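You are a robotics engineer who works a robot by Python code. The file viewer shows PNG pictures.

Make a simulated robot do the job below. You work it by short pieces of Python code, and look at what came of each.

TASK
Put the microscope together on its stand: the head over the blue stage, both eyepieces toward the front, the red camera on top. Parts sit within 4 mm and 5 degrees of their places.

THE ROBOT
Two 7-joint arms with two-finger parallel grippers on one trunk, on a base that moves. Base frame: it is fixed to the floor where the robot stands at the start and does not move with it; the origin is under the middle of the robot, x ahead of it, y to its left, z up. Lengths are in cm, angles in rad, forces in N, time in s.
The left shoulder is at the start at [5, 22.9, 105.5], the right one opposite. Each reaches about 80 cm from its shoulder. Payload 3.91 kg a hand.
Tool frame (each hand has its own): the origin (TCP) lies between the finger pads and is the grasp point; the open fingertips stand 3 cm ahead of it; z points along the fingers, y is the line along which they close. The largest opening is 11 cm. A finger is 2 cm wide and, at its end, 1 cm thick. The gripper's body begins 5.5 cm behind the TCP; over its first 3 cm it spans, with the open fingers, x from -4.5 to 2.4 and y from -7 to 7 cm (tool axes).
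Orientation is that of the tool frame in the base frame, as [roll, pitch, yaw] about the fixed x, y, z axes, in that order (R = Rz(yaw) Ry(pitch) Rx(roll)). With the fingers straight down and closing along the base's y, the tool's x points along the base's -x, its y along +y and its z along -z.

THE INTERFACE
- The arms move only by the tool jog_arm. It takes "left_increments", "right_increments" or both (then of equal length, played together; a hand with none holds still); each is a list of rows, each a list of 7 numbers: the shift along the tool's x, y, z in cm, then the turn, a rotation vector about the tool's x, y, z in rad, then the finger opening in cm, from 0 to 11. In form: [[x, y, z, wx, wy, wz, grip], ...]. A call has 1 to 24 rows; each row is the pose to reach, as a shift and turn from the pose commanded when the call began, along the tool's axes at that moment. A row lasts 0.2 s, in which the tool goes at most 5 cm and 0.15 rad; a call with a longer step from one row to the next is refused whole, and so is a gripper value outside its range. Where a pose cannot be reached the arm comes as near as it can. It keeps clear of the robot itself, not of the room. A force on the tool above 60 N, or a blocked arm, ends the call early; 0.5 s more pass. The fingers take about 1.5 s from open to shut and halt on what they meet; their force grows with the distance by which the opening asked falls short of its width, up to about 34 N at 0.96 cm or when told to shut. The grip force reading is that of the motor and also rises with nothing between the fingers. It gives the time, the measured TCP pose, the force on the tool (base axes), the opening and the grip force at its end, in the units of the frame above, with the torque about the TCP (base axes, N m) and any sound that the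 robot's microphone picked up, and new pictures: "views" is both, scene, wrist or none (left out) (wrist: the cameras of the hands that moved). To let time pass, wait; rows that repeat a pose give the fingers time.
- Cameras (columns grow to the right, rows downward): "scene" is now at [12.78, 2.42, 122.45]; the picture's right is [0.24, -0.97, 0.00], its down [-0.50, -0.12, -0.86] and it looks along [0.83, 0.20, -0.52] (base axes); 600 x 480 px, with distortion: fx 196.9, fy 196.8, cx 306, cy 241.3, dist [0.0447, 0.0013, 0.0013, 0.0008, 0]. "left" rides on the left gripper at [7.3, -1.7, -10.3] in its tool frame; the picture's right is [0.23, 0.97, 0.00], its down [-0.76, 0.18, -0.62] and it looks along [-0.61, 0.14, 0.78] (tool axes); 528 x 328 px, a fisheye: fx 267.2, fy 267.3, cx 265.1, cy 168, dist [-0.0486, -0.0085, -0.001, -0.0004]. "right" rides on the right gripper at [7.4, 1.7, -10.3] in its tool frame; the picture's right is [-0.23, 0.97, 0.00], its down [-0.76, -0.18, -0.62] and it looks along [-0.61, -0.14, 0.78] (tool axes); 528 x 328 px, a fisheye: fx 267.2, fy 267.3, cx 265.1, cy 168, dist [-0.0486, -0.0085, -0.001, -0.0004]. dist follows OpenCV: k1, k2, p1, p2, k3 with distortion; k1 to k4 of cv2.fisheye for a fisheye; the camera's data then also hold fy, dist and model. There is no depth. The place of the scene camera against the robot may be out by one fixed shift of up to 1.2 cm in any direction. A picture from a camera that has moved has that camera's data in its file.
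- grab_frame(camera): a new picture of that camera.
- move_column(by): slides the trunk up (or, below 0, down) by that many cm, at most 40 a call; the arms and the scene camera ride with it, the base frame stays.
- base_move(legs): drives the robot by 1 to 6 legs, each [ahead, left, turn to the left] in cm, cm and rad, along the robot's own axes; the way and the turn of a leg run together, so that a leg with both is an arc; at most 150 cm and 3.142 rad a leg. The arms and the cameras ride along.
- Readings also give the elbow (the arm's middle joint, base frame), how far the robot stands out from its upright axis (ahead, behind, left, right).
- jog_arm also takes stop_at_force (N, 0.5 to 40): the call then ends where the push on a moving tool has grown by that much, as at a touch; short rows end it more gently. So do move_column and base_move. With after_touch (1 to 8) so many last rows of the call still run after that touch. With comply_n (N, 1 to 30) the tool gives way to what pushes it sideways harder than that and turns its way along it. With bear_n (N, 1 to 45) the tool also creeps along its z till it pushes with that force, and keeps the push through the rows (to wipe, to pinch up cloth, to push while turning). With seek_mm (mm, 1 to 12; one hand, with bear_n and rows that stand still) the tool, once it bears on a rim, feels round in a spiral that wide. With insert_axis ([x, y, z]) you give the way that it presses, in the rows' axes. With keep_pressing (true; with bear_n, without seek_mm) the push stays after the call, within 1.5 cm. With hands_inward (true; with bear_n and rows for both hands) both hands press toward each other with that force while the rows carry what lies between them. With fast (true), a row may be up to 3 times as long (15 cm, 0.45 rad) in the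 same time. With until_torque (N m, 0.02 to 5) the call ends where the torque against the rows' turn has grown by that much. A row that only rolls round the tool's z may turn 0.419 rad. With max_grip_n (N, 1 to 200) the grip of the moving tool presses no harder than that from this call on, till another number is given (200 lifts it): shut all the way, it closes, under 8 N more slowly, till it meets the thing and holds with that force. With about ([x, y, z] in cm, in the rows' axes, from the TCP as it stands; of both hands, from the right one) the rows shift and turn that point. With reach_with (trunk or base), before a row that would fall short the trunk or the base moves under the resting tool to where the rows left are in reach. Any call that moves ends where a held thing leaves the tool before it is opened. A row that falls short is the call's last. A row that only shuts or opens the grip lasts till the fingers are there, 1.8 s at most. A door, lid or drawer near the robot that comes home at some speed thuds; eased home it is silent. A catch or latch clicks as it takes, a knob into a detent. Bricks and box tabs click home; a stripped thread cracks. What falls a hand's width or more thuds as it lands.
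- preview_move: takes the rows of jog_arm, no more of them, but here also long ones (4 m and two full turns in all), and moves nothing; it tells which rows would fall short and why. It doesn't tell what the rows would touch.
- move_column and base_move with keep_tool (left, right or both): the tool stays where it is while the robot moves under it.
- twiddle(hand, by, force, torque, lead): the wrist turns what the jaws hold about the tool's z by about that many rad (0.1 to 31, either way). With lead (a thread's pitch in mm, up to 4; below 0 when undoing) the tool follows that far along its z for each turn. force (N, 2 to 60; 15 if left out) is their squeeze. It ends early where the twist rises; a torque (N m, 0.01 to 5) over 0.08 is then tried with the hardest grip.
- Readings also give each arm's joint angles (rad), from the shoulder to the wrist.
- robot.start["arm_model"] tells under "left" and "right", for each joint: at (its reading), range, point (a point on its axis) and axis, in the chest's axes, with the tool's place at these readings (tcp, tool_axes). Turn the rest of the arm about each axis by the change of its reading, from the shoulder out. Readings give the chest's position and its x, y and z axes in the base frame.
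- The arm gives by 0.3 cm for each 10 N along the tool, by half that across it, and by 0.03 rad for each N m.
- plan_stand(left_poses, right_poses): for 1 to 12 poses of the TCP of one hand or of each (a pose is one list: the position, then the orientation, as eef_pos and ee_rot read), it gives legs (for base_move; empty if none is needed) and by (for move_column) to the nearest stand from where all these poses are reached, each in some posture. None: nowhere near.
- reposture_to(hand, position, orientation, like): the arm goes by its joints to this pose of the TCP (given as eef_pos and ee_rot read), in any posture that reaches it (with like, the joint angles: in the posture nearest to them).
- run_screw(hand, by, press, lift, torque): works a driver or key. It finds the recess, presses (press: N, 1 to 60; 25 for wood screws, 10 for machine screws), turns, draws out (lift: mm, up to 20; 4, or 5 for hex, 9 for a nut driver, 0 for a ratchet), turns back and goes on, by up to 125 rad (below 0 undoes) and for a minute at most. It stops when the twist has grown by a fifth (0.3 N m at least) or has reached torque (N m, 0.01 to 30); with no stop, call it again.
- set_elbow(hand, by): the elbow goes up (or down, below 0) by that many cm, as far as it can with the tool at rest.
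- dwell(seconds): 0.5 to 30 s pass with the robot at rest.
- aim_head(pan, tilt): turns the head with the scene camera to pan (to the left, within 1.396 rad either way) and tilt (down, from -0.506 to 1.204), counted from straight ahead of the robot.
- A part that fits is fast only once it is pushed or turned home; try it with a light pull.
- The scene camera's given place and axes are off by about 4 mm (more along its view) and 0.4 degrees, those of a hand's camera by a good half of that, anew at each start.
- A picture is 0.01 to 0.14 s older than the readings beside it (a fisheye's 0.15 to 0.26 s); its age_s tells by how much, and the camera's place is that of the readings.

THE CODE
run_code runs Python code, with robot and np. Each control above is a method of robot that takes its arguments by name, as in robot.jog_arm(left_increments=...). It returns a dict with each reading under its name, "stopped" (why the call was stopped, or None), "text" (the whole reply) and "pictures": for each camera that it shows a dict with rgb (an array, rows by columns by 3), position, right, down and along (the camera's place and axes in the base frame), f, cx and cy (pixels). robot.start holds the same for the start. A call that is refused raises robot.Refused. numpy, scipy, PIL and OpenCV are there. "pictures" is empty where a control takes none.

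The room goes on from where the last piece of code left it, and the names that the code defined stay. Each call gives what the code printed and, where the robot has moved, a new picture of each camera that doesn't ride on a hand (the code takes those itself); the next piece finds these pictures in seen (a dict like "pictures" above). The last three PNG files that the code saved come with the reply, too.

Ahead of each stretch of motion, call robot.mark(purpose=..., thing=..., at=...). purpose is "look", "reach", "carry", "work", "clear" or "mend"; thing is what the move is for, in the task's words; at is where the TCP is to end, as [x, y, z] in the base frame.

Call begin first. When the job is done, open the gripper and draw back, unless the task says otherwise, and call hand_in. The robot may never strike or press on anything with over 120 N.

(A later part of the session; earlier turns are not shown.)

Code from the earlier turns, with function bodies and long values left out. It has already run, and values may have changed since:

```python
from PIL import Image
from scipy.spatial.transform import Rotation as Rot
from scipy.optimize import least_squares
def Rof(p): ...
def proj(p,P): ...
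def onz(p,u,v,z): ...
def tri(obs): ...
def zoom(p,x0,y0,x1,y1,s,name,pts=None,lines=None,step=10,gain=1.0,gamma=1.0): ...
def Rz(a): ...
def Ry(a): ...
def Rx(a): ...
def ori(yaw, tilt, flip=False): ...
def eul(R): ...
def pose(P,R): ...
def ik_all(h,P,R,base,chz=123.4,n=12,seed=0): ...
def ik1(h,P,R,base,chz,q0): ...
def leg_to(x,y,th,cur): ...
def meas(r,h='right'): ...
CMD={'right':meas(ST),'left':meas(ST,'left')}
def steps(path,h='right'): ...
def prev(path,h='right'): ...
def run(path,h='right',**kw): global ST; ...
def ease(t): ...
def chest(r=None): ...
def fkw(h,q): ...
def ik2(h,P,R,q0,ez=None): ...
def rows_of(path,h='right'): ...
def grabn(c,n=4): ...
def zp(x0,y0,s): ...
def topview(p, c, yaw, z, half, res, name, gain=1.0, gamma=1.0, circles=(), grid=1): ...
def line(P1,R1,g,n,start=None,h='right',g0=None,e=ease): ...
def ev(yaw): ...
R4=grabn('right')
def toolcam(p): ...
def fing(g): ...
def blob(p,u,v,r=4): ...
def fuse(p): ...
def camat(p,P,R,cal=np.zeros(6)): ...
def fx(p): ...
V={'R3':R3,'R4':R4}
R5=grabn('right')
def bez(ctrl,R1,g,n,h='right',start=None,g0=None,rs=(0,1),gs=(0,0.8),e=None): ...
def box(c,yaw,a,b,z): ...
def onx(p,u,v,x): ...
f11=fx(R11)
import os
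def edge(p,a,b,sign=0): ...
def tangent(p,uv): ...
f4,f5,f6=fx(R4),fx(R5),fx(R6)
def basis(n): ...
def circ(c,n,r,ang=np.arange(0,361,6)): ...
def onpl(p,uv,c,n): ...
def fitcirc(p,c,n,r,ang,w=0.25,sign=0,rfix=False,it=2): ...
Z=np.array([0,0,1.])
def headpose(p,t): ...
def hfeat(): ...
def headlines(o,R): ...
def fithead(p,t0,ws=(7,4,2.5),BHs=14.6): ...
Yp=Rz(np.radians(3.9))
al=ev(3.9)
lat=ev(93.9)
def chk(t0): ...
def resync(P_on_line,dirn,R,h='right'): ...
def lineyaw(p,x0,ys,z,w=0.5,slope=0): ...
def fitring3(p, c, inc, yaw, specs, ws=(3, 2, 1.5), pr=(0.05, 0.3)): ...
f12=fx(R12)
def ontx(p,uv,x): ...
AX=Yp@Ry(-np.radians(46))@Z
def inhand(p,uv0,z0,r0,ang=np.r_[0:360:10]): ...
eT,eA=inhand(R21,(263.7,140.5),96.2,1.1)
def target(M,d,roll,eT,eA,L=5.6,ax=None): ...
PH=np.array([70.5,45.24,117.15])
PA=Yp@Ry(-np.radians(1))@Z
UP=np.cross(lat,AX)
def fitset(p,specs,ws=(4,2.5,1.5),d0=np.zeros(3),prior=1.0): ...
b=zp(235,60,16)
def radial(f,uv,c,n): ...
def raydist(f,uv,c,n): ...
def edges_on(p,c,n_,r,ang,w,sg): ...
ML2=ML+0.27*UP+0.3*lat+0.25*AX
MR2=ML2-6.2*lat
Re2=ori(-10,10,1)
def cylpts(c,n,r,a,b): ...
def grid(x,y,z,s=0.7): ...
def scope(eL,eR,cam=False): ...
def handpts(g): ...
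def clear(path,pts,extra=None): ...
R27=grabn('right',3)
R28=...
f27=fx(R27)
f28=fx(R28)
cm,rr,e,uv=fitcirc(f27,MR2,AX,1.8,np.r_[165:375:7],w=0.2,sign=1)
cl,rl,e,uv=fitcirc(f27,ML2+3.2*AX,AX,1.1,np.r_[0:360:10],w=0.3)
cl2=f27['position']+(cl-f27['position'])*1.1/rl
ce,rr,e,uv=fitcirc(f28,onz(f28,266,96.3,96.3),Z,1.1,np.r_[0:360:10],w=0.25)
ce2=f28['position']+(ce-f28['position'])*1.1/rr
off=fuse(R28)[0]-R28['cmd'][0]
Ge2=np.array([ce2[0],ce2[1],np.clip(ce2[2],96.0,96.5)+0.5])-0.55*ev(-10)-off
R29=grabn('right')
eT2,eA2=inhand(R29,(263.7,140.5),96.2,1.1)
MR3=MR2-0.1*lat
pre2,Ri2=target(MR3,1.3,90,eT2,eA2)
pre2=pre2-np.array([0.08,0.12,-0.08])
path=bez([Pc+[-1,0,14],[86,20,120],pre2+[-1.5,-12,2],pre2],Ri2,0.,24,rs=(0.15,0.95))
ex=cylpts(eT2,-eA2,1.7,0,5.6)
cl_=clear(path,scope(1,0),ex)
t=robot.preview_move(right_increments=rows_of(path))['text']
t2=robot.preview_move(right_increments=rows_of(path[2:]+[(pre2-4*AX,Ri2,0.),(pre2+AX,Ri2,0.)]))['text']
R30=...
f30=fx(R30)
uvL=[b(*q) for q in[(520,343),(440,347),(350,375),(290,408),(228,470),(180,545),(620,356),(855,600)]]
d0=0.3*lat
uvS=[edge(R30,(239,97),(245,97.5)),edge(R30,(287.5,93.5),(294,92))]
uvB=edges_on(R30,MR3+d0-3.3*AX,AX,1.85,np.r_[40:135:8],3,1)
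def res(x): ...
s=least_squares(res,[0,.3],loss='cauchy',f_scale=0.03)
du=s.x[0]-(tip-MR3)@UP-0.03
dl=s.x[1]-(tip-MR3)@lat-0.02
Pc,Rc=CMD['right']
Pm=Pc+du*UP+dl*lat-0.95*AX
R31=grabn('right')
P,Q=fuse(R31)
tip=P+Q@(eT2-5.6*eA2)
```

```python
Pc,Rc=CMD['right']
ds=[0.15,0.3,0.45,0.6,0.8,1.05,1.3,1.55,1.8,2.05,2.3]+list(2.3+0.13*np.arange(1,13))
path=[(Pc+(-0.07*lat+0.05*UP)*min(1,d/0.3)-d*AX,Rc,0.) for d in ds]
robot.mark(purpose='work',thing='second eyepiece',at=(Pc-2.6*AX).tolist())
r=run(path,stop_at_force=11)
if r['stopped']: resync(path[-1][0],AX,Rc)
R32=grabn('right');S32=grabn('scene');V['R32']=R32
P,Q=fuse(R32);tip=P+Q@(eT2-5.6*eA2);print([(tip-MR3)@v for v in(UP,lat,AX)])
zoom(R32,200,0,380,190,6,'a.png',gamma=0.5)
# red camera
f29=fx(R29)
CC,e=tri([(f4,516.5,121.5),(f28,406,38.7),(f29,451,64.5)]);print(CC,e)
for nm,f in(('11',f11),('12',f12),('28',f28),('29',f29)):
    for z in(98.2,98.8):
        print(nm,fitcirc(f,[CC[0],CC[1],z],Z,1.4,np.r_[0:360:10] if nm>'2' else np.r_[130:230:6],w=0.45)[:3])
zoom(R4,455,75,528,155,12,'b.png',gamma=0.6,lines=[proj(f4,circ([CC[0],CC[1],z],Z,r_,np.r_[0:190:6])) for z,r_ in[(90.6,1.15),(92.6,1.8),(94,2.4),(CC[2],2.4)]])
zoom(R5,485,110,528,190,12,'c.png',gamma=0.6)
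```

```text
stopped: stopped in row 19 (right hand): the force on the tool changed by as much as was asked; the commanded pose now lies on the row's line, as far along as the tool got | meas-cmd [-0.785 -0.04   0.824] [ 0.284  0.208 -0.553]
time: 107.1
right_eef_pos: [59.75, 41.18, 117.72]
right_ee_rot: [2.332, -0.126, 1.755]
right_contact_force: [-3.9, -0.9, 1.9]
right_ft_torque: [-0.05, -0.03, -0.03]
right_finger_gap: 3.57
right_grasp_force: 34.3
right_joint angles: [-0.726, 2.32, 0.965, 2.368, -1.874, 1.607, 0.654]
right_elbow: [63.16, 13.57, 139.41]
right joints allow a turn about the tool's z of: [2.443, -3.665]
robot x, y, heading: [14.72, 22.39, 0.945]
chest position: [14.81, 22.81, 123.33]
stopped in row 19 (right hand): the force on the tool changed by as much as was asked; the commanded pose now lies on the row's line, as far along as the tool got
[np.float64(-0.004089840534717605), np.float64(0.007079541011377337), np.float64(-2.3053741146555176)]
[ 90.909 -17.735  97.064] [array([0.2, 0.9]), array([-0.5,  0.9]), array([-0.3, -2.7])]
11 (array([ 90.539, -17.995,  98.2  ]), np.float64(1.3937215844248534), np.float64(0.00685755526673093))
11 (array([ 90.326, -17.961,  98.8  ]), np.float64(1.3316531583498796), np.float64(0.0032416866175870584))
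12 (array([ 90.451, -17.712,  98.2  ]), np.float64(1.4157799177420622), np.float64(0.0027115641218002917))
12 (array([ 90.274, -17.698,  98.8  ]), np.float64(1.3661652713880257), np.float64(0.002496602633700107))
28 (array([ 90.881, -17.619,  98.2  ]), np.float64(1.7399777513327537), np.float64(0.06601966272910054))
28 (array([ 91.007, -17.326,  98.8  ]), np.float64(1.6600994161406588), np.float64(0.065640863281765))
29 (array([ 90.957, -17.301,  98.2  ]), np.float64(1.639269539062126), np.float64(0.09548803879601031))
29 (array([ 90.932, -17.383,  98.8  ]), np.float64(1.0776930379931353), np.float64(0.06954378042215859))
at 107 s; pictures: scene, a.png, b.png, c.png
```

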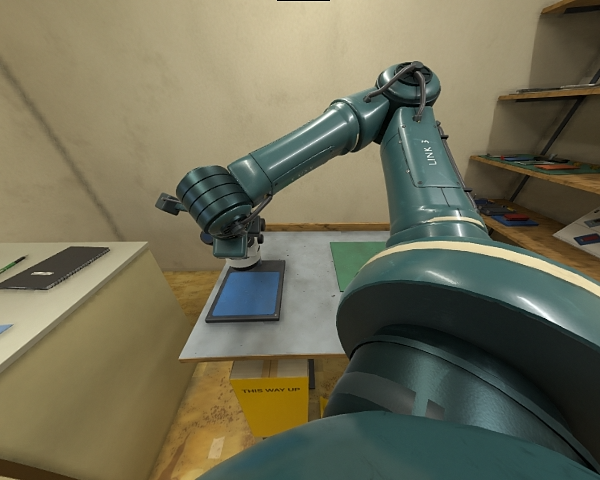

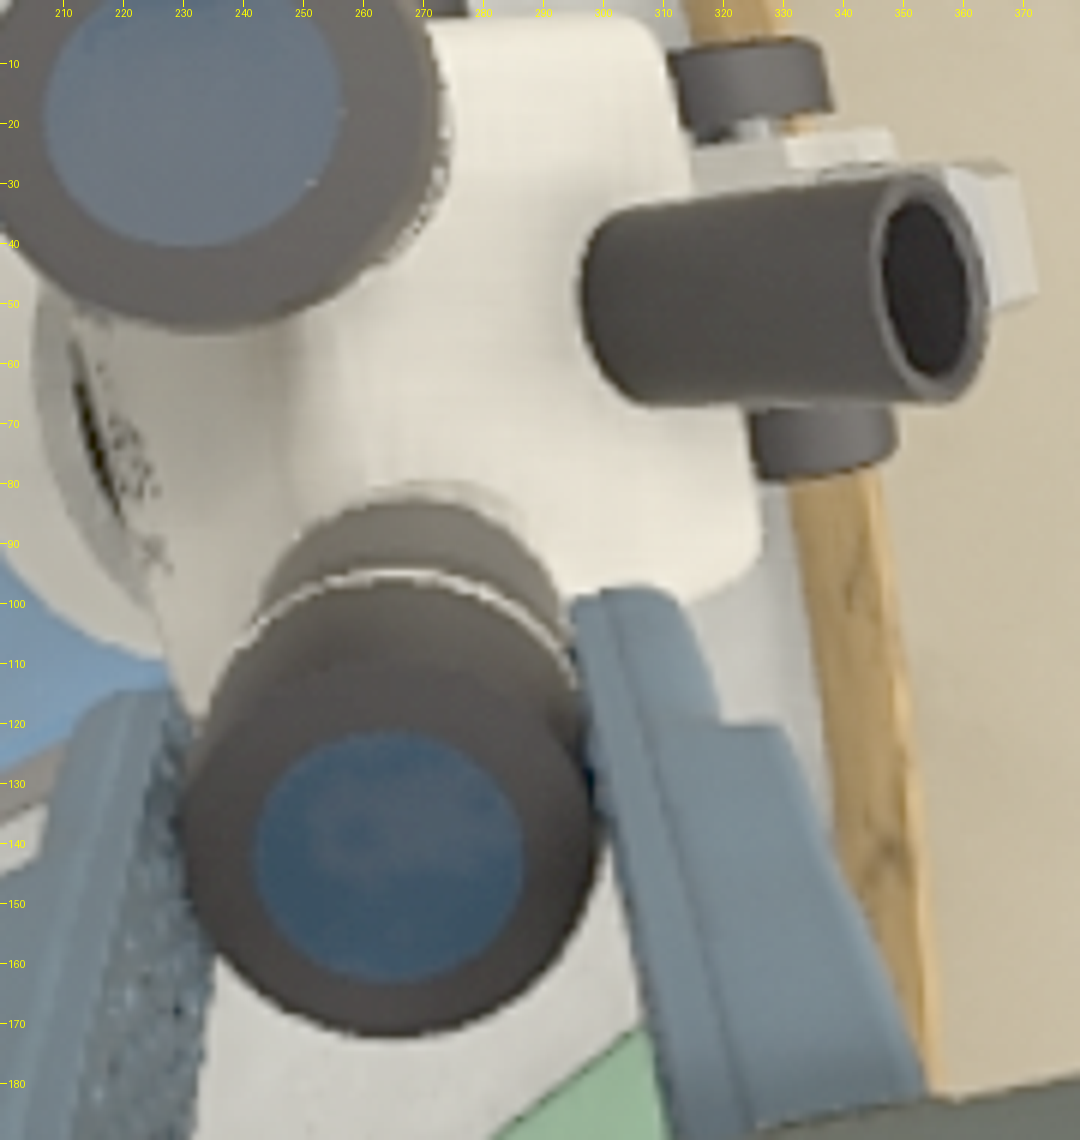

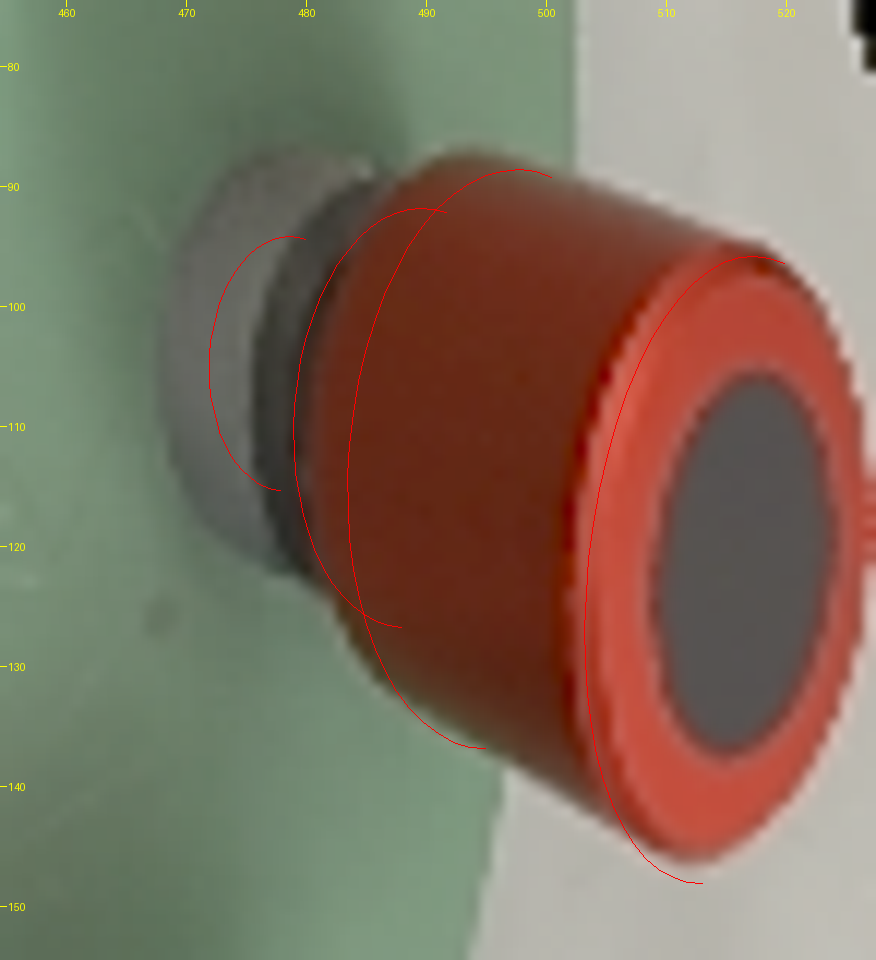

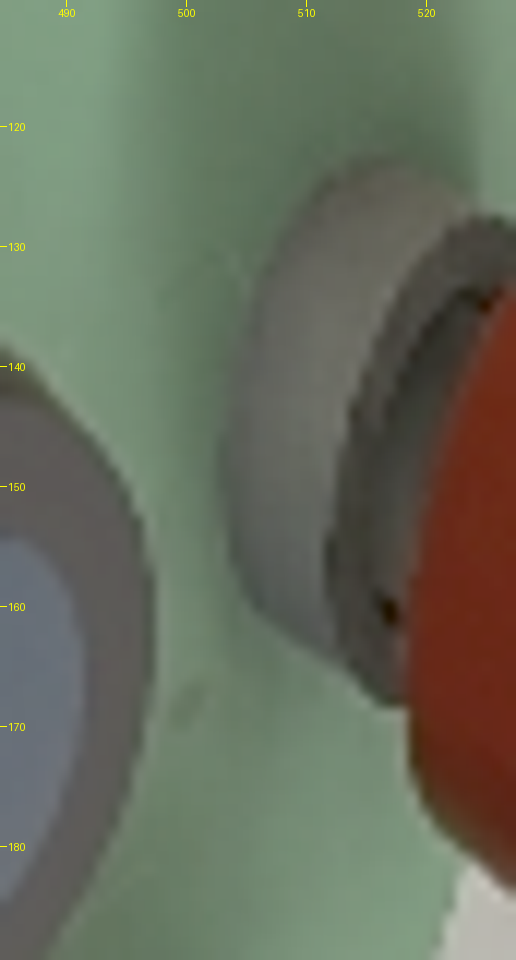

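```python
Pc,Rc=CMD['right']
Rk=ori(-25,17,1);Gk=np.array([90.85,-17.7,97.1])-0.7*ev(-25);Hv=Gk-6.5*Rk[:,2]
U=Pc+2.6*AX-4.0*lat
p1=[(Pc,Rc,5.4)]+bez([Pc+2.3*AX-0.5*lat,U],Rc,5.4,4,g0=5.4)
p2=bez([U+[4,-7,1],[84,18,121],[85,-15,116],Hv],Rk,7.5,23,start=(U,Rc),g0=5.4,rs=(0.02,0.85))
t=robot.preview_move(right_increments=rows_of(p1[-1:]+p2))['text'];cl_=clear(p1+p2,scope(1,1));print(t,steps(p1+p2),cl_)
Rk2=ori(15,17,1);Ek=PH+[0,0,7.7]-0.7*ev(15)
p3=[(Gk,Rk,0.),(Gk+[0,0,4],Rk,0.)]+bez([Gk+[-1,0,14],[84,15,125],Ek+[0,-8,2],Ek],Rk2,0.,8,start=(Gk+[0,0,4],Rk),g0=0)+[(Ek-[0,0,4.5],Rk2,0.)]
t2=robot.preview_move(right_increments=rows_of(p1[-1:]+p2[2::2]+p3))['text'];print(t2)
if t.startswith('every') and t2.startswith('every') and steps(p1+p2)[0]<5 and steps(p1+p2)[1]<0.15 and cl_.min()>0.6:
    robot.mark(purpose='clear',thing='second eyepiece',at=U.tolist())
    r=run(p1);R33=grabn('right',3);V['R33']=R33
    t=robot.preview_move(right_increments=rows_of(p2))['text'];print(t)
    if t.startswith('every') and not r['stopped']:
        robot.mark(purpose='reach',thing='red camera',at=Gk.tolist())
        r=run(p2);R34=grabn('right');S34=grabn('scene');V['R34']=R34
        zoom(R33,150,0,400,210,5,'a.png',gamma=0.5);zoom(R34,0,0,528,328,2.5,'b.png',step=20,gamma=0.7);zoom(S34,175,190,285,290,9,'c.png',gamma=0.7)
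```

```text
every row is in reach (np.float64(4.40788960171713), 0.1387252931900939) [ 0.8  0.8  0.9  1.7  2.3  2.5  2.9  3.7  4.9  6.2  7.8  9.2 11.9 15.4 18.3 21.5 25.  28.9 32.2 35.2 38.2 41.  43.4 45.4 46.7 47.4 47.7 47.7]
every row is in reach
stopped: None | meas-cmd [ 0.095 -0.036 -0.162] [-0.008  0.21  -0.432]
time: 110.1
right_eef_pos: [58.22, 37.01, 119.33]
right_ee_rot: [2.333, -0.121, 1.757]
right_contact_force: [-0.2, 0.0, -0.4]
right_ft_torque: [0.04, -0.03, 0.02]
right_finger_gap: 5.45
right_grasp_force: 0.1
right_joint angles: [-0.606, 2.224, 0.983, 2.496, -1.784, 1.669, 0.637]
right_elbow: [62.88, 9.85, 139.36]
right joints allow a turn about the tool's z of: [2.443, -3.665]
robot x, y, heading: [14.72, 22.39, 0.945]
chest position: [14.95, 22.83, 123.36]
every row is in reach
stopped: None | meas-cmd [-0.113  0.161 -0.336] [ 0.12   0.178 -0.372]
time: 115.4
right_eef_pos: [88.38, -16.44, 102.98]
right_ee_rot: [-3.141, -0.293, -0.443]
right_contact_force: [-0.7, 0.3, 0.0]
right_ft_torque: [-0.02, 0.02, 0.01]
right_finger_gap: 7.56
right_grasp_force: 0.1
right_joint angles: [-0.689, 1.084, 1.372, 1.07, -2.318, 1.599, 0.319]
right_elbow: [54.88, -9.6, 113.38]
right joints allow a turn about the tool's z of: [2.967, -3.316]
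robot x, y, heading: [14.72, 22.38, 0.945]
chest position: [14.95, 22.83, 123.41]
at 115 s; pictures: scene, a.png, b.png, c.png
```

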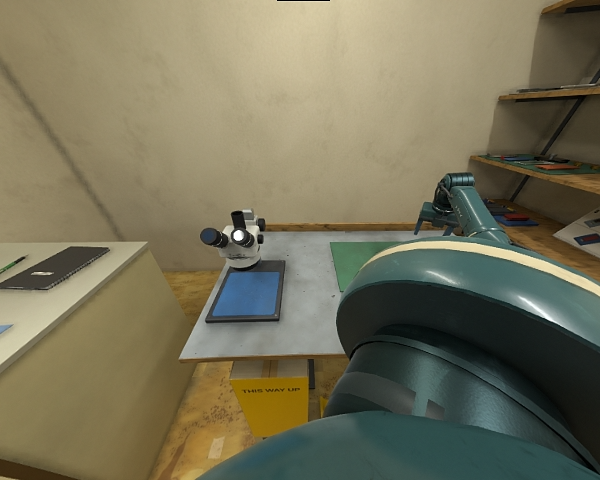

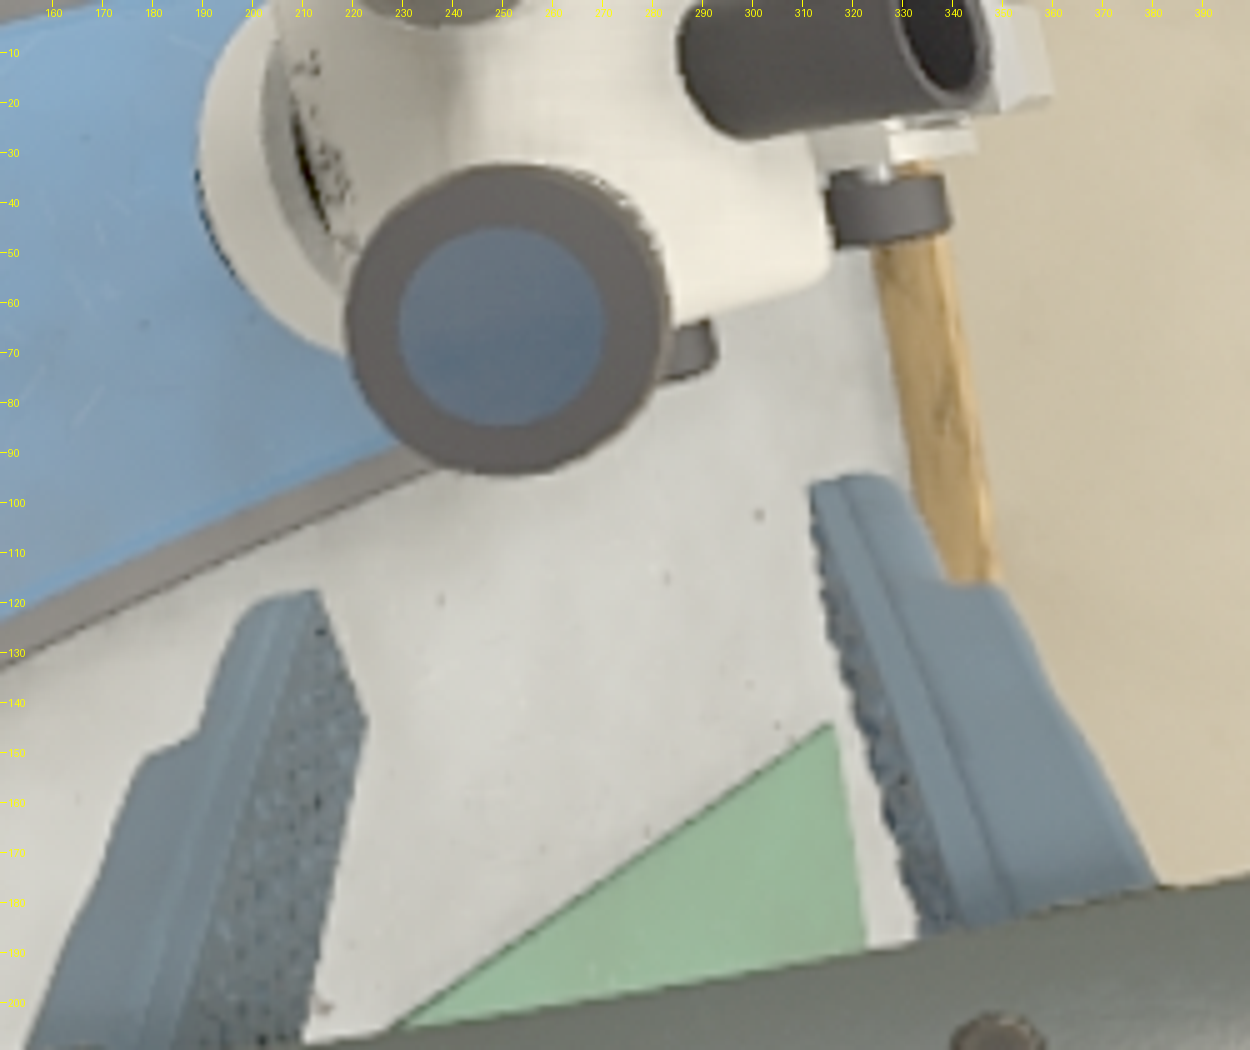

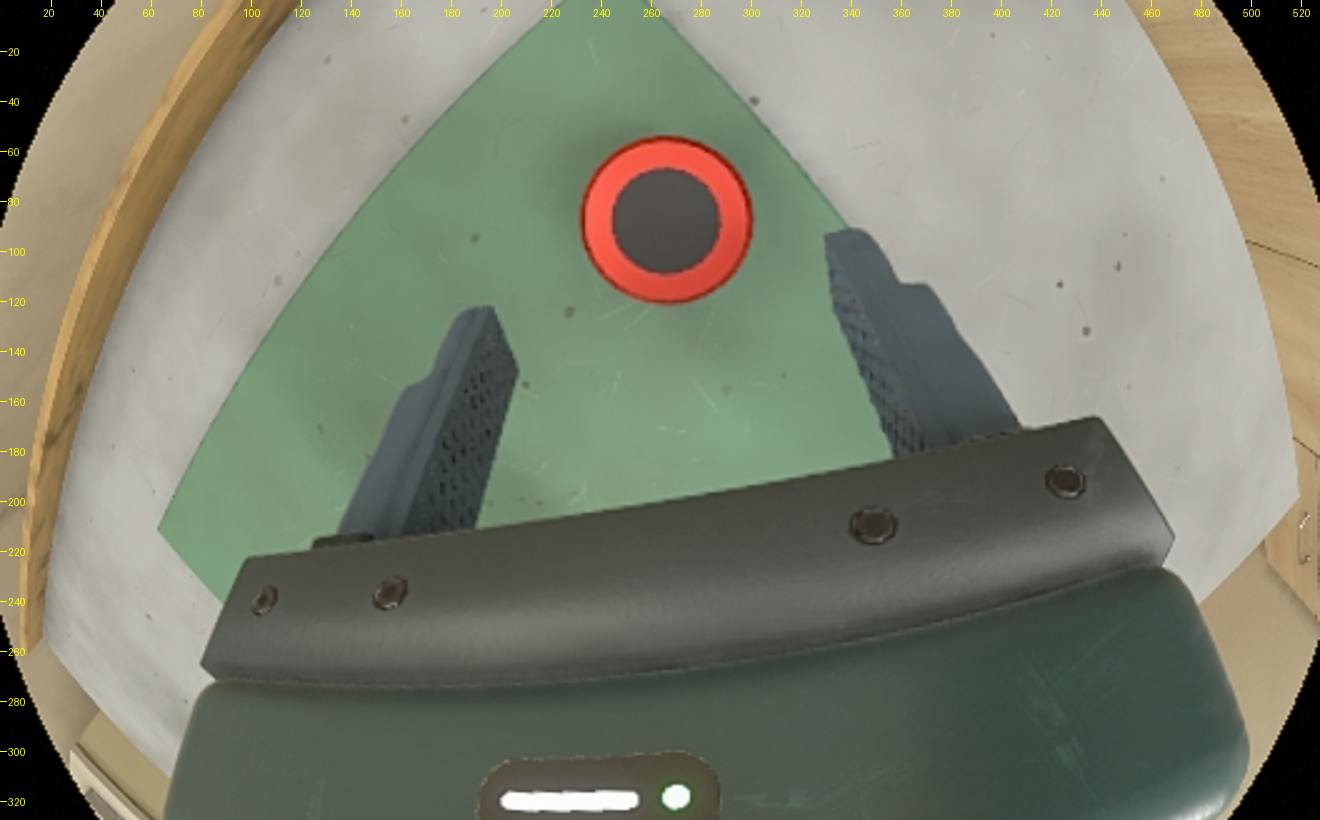

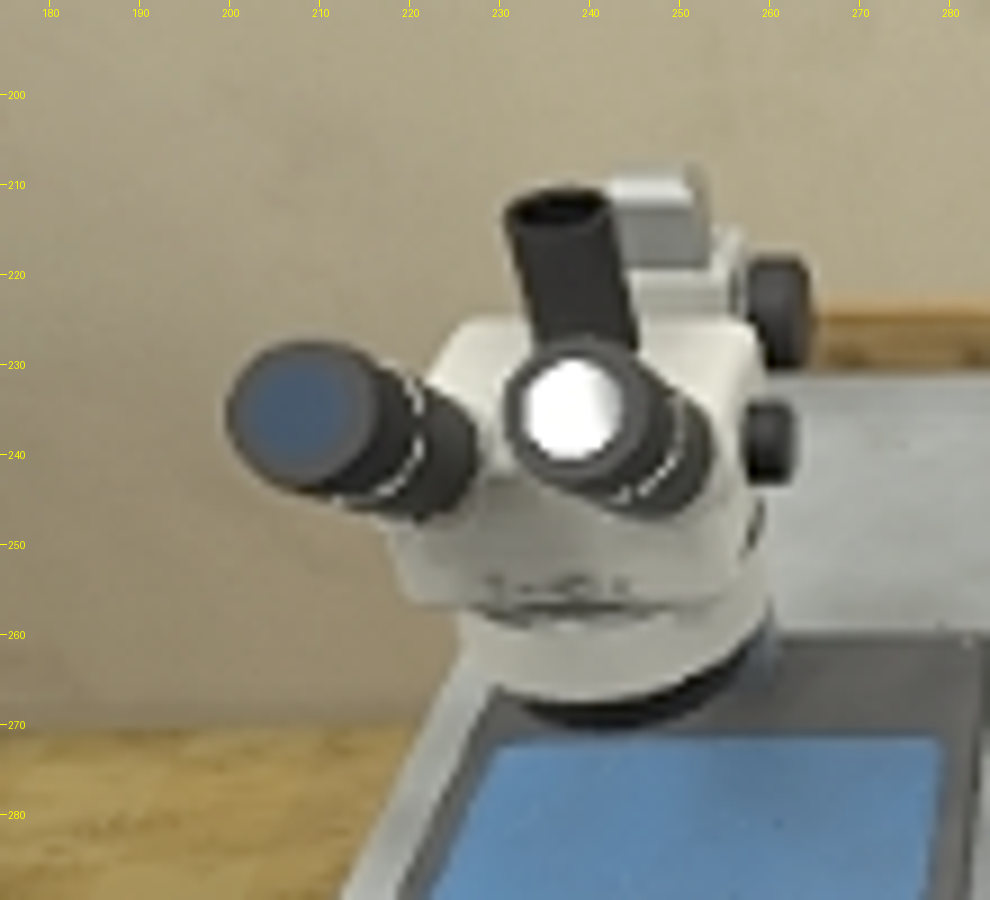

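```python
f34=fx(R34)
ck,rr,e,uv=fitcirc(f34,onz(f34,266,88,97.2),Z,1.5,np.r_[0:360:10],w=0.25);ck2=f34['position']+(ck-f34['position'])*1.5/rr;off=fuse(R34)[0]-R34['cmd'][0];print(ck,rr,e,ck2,off)
print(fitcirc(f34,ck2-[0,0,0.25],Z,2.4,np.r_[0:360:10],w=0.12)[:3])
print(tri([(f4,516.5,121.5),(f28,406,38.7),(f34,*proj(f34,ck)[0])]))
Gk=np.array([ck2[0],ck2[1],97.1])-0.7*ev(-25)-off
r=run(line(Gk,Rk,6.2,6)+[(Gk,Rk,0.)]);R35=grabn('right');V['R35']=R35;zoom(R35,180,70,360,210,6,'a.png',gamma=0.7)
kT,kA=inhand(R35,(263.7,141),97.1,1.5);print(kT,kA)
```

```text
[ 90.854 -17.927  97.2  ] 1.461175119551791 0.006806357976514299 [ 90.84  -17.878  96.727] [-0.067  0.155 -0.312]
(array([ 90.839, -17.868,  96.477]), np.float64(2.4100532388145504), np.float64(0.005052196178107371))
(array([ 90.916, -17.895,  96.887]), [array([-0.1,  0.5]), array([0.2, 0.2]), array([-0.6, -0.8])])
stopped: None | meas-cmd [-0.272  0.028 -0.342] [ 0.12   0.178 -0.372]
time: 117.9
right_eef_pos: [90.0, -17.71, 97.07]
right_ee_rot: [-3.141, -0.293, -0.443]
right_contact_force: [-0.1, 0.8, 0.4]
right_ft_torque: [0.02, -0.01, -0.03]
right_finger_gap: 4.68
right_grasp_force: 33.8
right_joint angles: [-0.6, 1.11, 1.182, 0.86, -2.274, 1.403, 0.262]
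right_elbow: [56.15, -8.36, 112.94]
right joints allow a turn about the tool's z of: [2.967, -3.316]
robot x, y, heading: [14.72, 22.38, 0.945]
chest position: [14.95, 22.84, 123.41]
top [ 90.638 -18.     97.064] 1.4955380836038972 0.0056193961892907485 rel [ 0.593 -0.401  0.001]
[0.683 0.061 0.205] [ 0.29  -0.    -0.957]
at 118 s; pictures: scene, a.png
```

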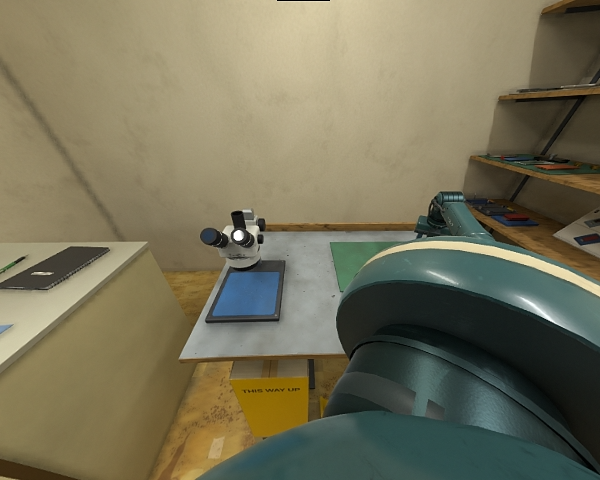

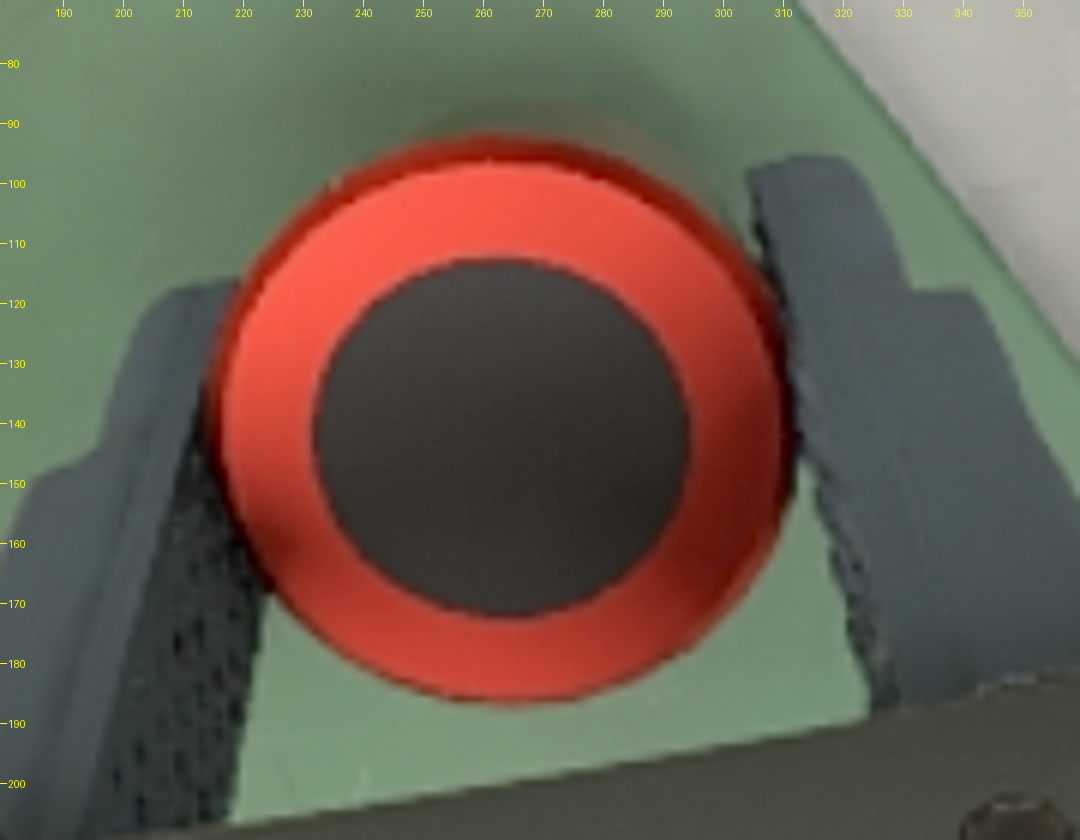

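```python
Pc,Rc=CMD['right']
pts=[(0,0,0.25),(0,0,0.7),(0,0,1.2),(0,0,1.7),(0,0,2.2),(0,0,2.7),(0,0,3.2),(-0.1,0.15,3.9),(-0.3,0.5,4.7),(-0.7,1.2,5.6),(-1.2,2.1,6.4)]
robot.mark(purpose='carry',thing='red camera',at=(PH+[-0.7,-0.2,3.9]).tolist())
r=run([(Pc+np.array(p),Rc,0.) for p in pts],stop_at_force=10)
R36=grabn('right');V['R36']=R36;zoom(R36,130,0,400,210,4.5,'a.png',gamma=0.7)
```

```text
stopped: None | meas-cmd [-0.282 -0.192 -0.322] [ 0.12   0.178 -0.372]
time: 121.5
right_eef_pos: [88.79, -15.83, 103.49]
right_ee_rot: [-3.141, -0.293, -0.443]
right_contact_force: [0.3, -0.5, -0.7]
right_ft_torque: [-0.06, 0.03, 0.01]
right_finger_gap: 4.68
right_grasp_force: 33.5
right_joint angles: [-0.695, 1.107, 1.36, 1.066, -2.302, 1.604, 0.34]
right_elbow: [55.15, -9.35, 113.88]
right joints allow a turn about the tool's z of: [2.793, -3.316]
robot x, y, heading: [14.72, 22.39, 0.945]
chest position: [14.96, 22.83, 123.41]
at 121 s; pictures: scene, a.png
```

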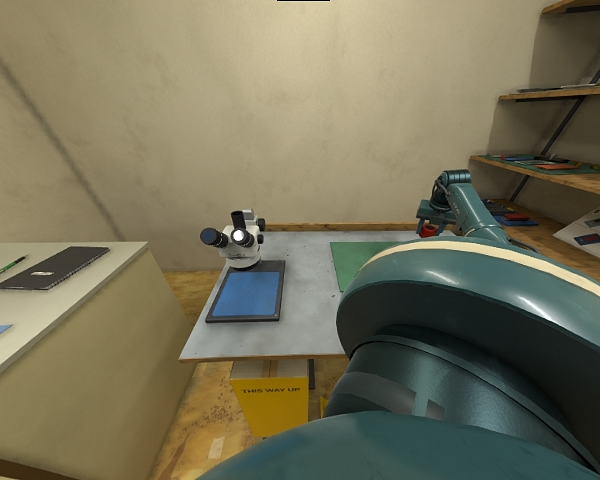

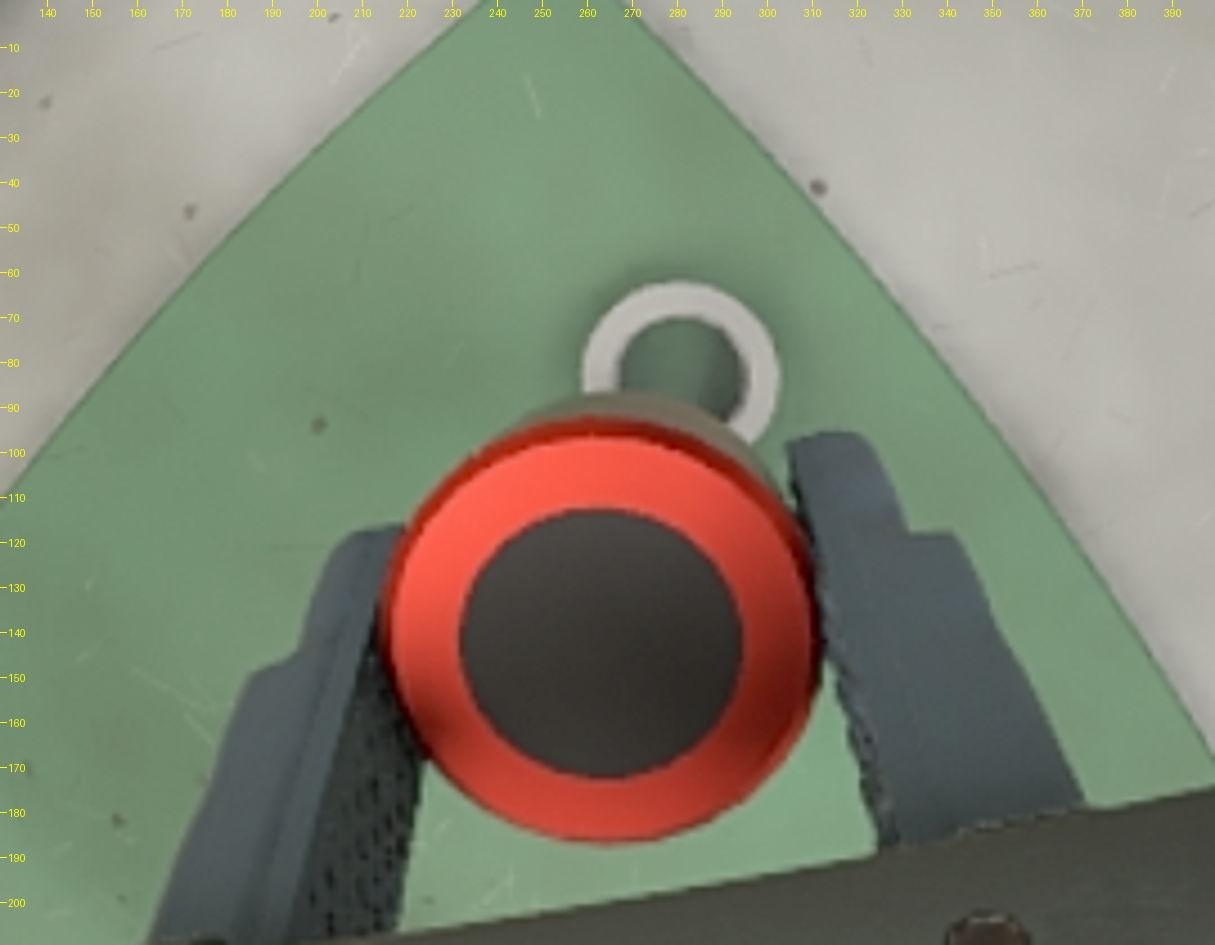

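```python
KL=6.4;PH2=np.array([70.5,45.3,117.2])
Rk2=ori(12,17,1);Rk2=Rot.align_vectors([PA],[Rk2@kA])[0].as_matrix()@Rk2
Ek=PH2+(1.7+KL)*PA-Rk2@kT-3.2*ev(12)-1.9*ev(102)
Pc,Rc=CMD['right']
path=bez([Pc+[-4,8,9],[74,15,126],Ek+[-1,-9,1.2],Ek],Rk2,0.,22,rs=(0.0,0.9))
ex=np.vstack([cylpts(kT,-kA,2.4,0,4),cylpts(kT,-kA,1.2,4,6.5)])
cl_=clear(path,scope(1,1),ex);print(cl_)
t=robot.preview_move(right_increments=rows_of(path+[(PH2+(1+KL)*PA-Rk2@kT,Rk2,0.),(PH2+(-3+KL)*PA-Rk2@kT,Rk2,0.)]))['text'];print(t,steps(path))
if t.startswith('every') and steps(path)[0]<5 and cl_.min()>1.3:
    r=run(path);R37=grabn('right');S37=grabn('scene');V['R37']=R37
    zoom(R37,150,0,380,210,5,'a.png',gamma=0.6,lines=[proj(fx(R37),circ(PH2,PA,1.5))]);zoom(S37,195,160,285,260,10,'b.png',gamma=0.7)
```

```text
[46.7 45.9 44.7 43.1 41.1 38.6 35.8 32.8 29.8 26.8 24.  21.2 17.9 15.1 12.7  9.8  7.8  5.7  4.3  2.9  2.2  2. ]
right hand would fall short: row 11, 12, 13, 14, 15, 16, 17 (row 11: joint 1, 6 at its end (1 is at the shoulder); short by 0.9 cm and 0.0 rad; another posture of the arm reaches the last pose; with reach_with the robot looks for a place from which the rows are in reach) (np.float64(4.6243470590181035), 0.040717372514472716)
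at 121 s; pictures: scene
```

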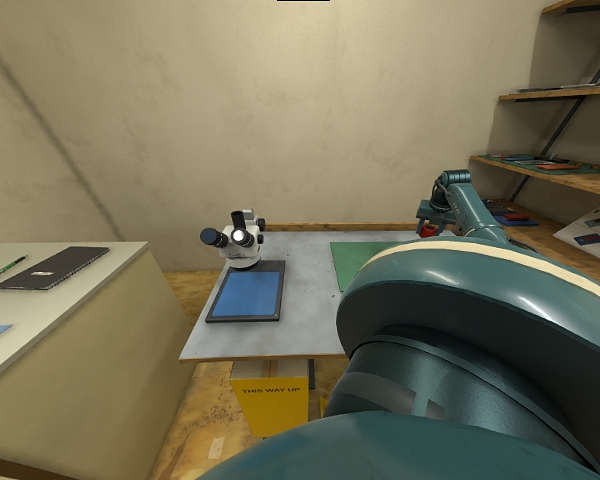

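```python
for c1,c2 in [([-2,8,5],[84,18,118]),([-1,9,3],[85,22,114]),([-2,8,6],[86,15,123])]:
    path=bez([Pc+c1,c2,Ek+[-1,-10,2],Ek],Rk2,0.,23,rs=(0.0,0.9))
    cl_=clear(path,scope(1,1),ex)
    t=robot.preview_move(right_increments=rows_of(path))['text']
    t2=robot.preview_move(right_increments=rows_of(path[1:]+[(PH2+(1+KL)*PA-Rk2@kT,Rk2,0.),(PH2+(-3+KL)*PA-Rk2@kT,Rk2,0.)]))['text'];print(t,t2,steps(path),cl_[-9:])
    if t.startswith('every') and t2.startswith('every') and steps(path)[0]<5 and cl_.min()>1.3:
        r=run(path);R37=grabn('right');S37=grabn('scene');V['R37']=R37
        zoom(R37,150,0,380,210,5,'a.png',gamma=0.6,lines=[proj(fx(R37),circ(PH2,PA,1.5))]);zoom(S37,195,160,285,260,10,'b.png',gamma=0.7)
        break
```

```text
every row is in reach every row is in reach (np.float64(4.361475834620197), 0.03898203431453405) [12.1 10.   7.9  6.7  5.5  3.9  2.8  2.2  2. ]
stopped: None | meas-cmd [ 0.246  0.082 -0.225] [-0.099  0.388 -0.184]
time: 126.4
right_eef_pos: [67.16, 42.76, 125.06]
right_ee_rot: [3.139, -0.304, 0.207]
right_contact_force: [0.6, -0.2, -2.0]
right_ft_torque: [0.01, 0.0, 0.0]
right_finger_gap: 4.68
right_grasp_force: 33.5
right_joint angles: [-0.777, 2.244, 1.157, 1.728, -1.377, 1.702, 1.461]
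right_elbow: [64.13, 12.06, 137.35]
right joints allow a turn about the tool's z of: [1.571, -4.363]
robot x, y, heading: [14.72, 22.38, 0.945]
chest position: [14.91, 22.81, 123.45]
at 126 s; pictures: scene, a.png, b.png
```

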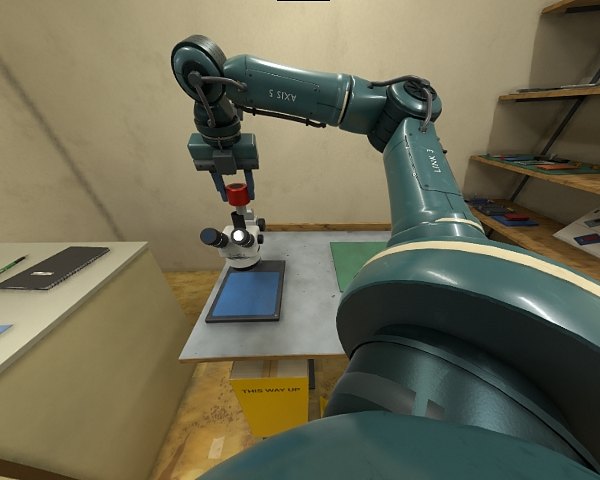

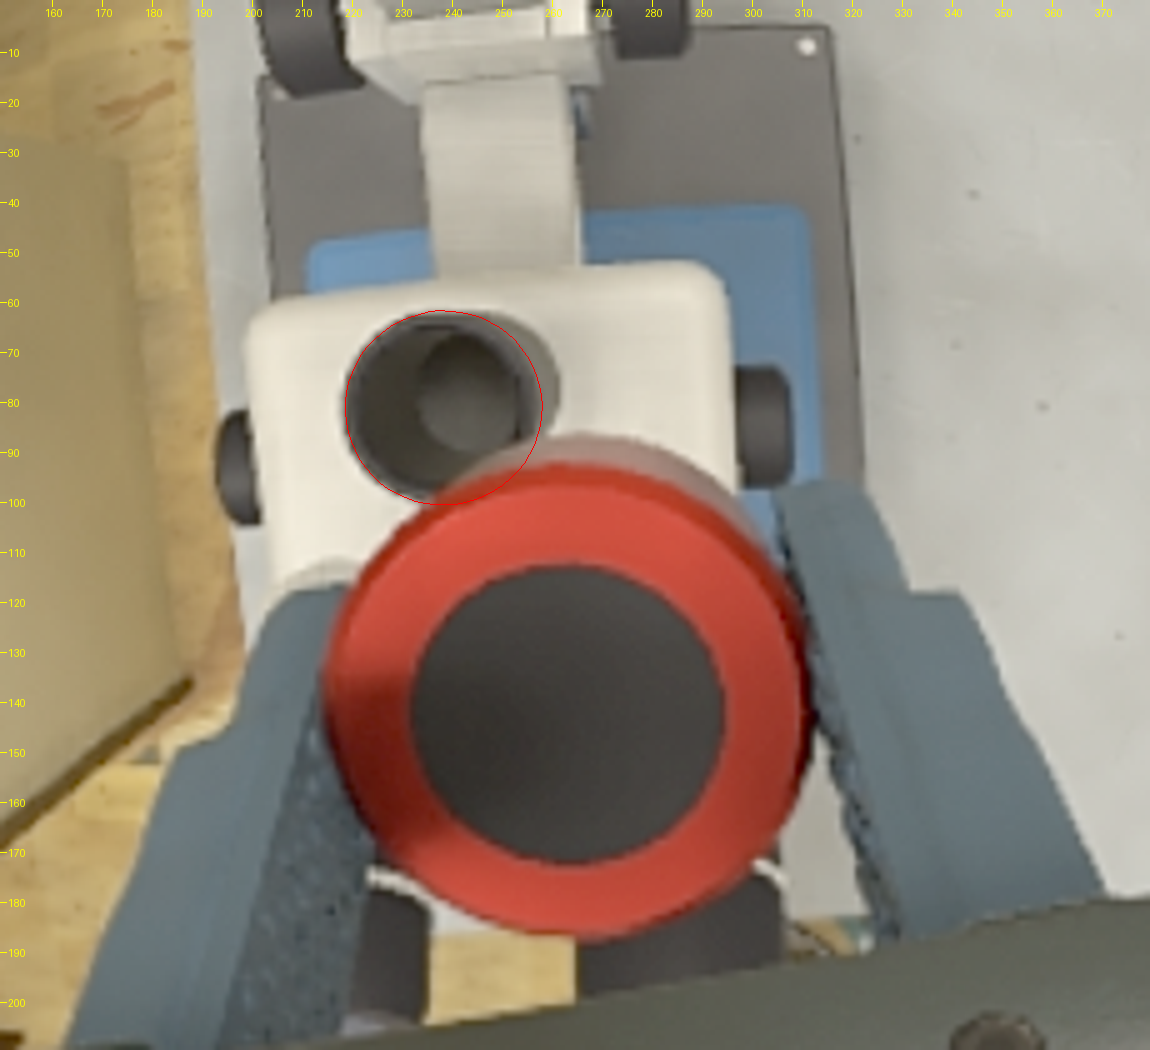

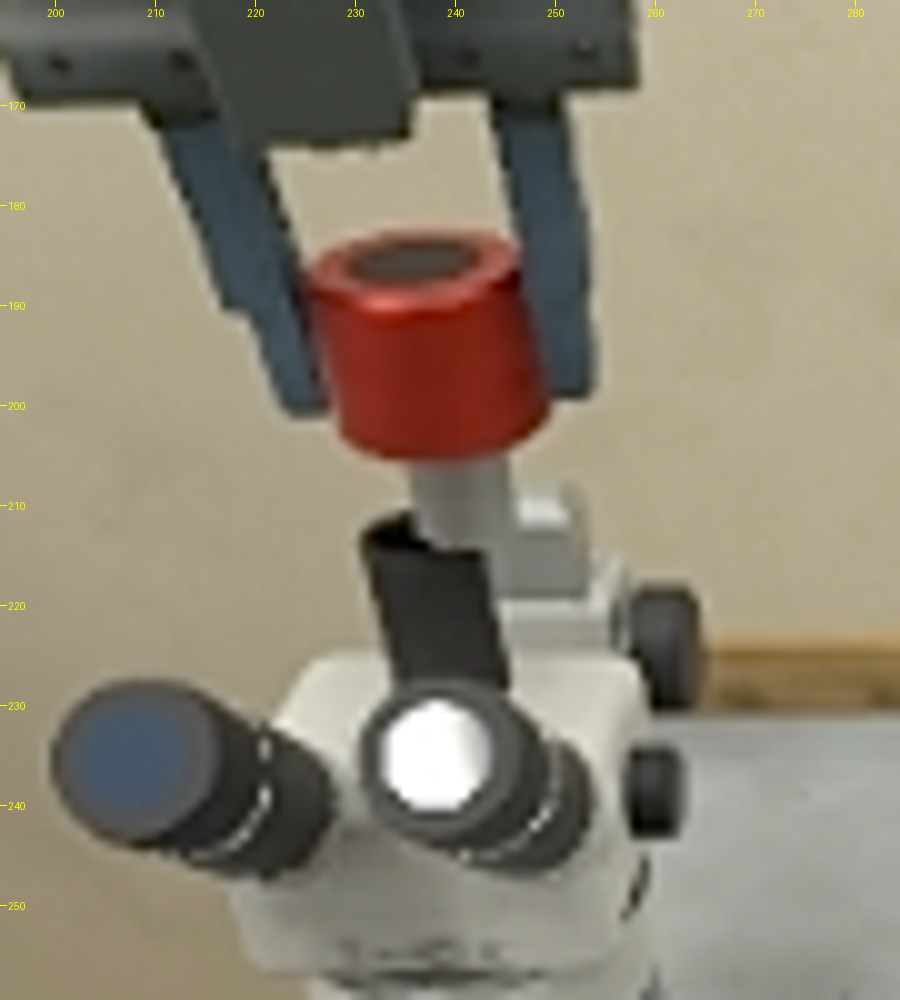

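```python
f37=fx(R37);P,Q=fuse(R37)
PH3,rr,e,uv=fitcirc(f37,PH2,PA,1.5,np.r_[15:175:5],w=0.2,sign=1);print(PH3,rr,e)
print(fitcirc(f37,PH2,PA,1.48,np.r_[15:175:5],w=0.2,sign=1,rfix=True)[:3])
tip=P+Q@(kT-KL*kA);print(tip-PH3,np.degrees(Yp.T@(Q@kA-PA)))
print('head yaw',lineyaw(R37,3.95,np.r_[-3.5:3.6:0.3],111.7,0.35),'stage',lineyaw(R37,7.0,np.r_[-7.6:-2.5:0.4],92.0,0.9))
Pc,Rc=CMD['right'];D=PH3+0.5*PA-tip
r=run(bez([Pc+D*[0.8,0.8,0.1],Pc+D],Rc,0.,6));R38=grabn('right');S38=grabn('scene');V['R38']=R38
P,Q=fuse(R38);tip=P+Q@(kT-KL*kA);print('tip',Yp.T@(tip-PH3))
im=Image.new('RGB',(1600,800))
for i,p in enumerate((R37,R38)):
    topview(fx(p),PH3+1*al,3.9,111.0,8,50,'t.png',gamma=0.7);im.paste(Image.open('t.png'),(800*i,0))
os.remove('t.png');im.save('a.png');zoom(S38,215,175,265,235,18,'b.png',gamma=0.7,step=5)
```

```text
[ 70.505  45.365 117.2  ] 1.494309801581574 0.012601551858933302
(array([ 70.507,  45.383, 117.2  ]), 1.48, np.float64(0.010093168057693336))
[-2.536 -2.482  1.503] [0.37  0.082 0.005]
head yaw (np.float64(1.120432134051445), np.float64(4.067736793787622), np.float64(0.19060871062769236)) stage (np.float64(-0.9509852446912644), np.float64(7.389699452756473), np.float64(0.01844941474163777))
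stopped: None | meas-cmd [ 0.179  0.09  -0.162] [-0.01   0.231 -0.167]
time: 128.0
right_eef_pos: [69.62, 45.25, 124.12]
right_ee_rot: [3.14, -0.307, 0.207]
right_contact_force: [-0.1, 0.1, -1.6]
right_ft_torque: [0.0, 0.0, -0.02]
right_finger_gap: 4.68
right_grasp_force: 33.6
right_joint angles: [-0.845, 2.302, 1.152, 1.6, -1.407, 1.658, 1.395]
right_elbow: [64.21, 14.35, 137.38]
right joints allow a turn about the tool's z of: [1.571, -4.363]
robot x, y, heading: [14.72, 22.38, 0.945]
chest position: [14.84, 22.86, 123.23]
tip [-0.128  0.041  0.512]
at 128 s; pictures: scene, a.png, b.png
```

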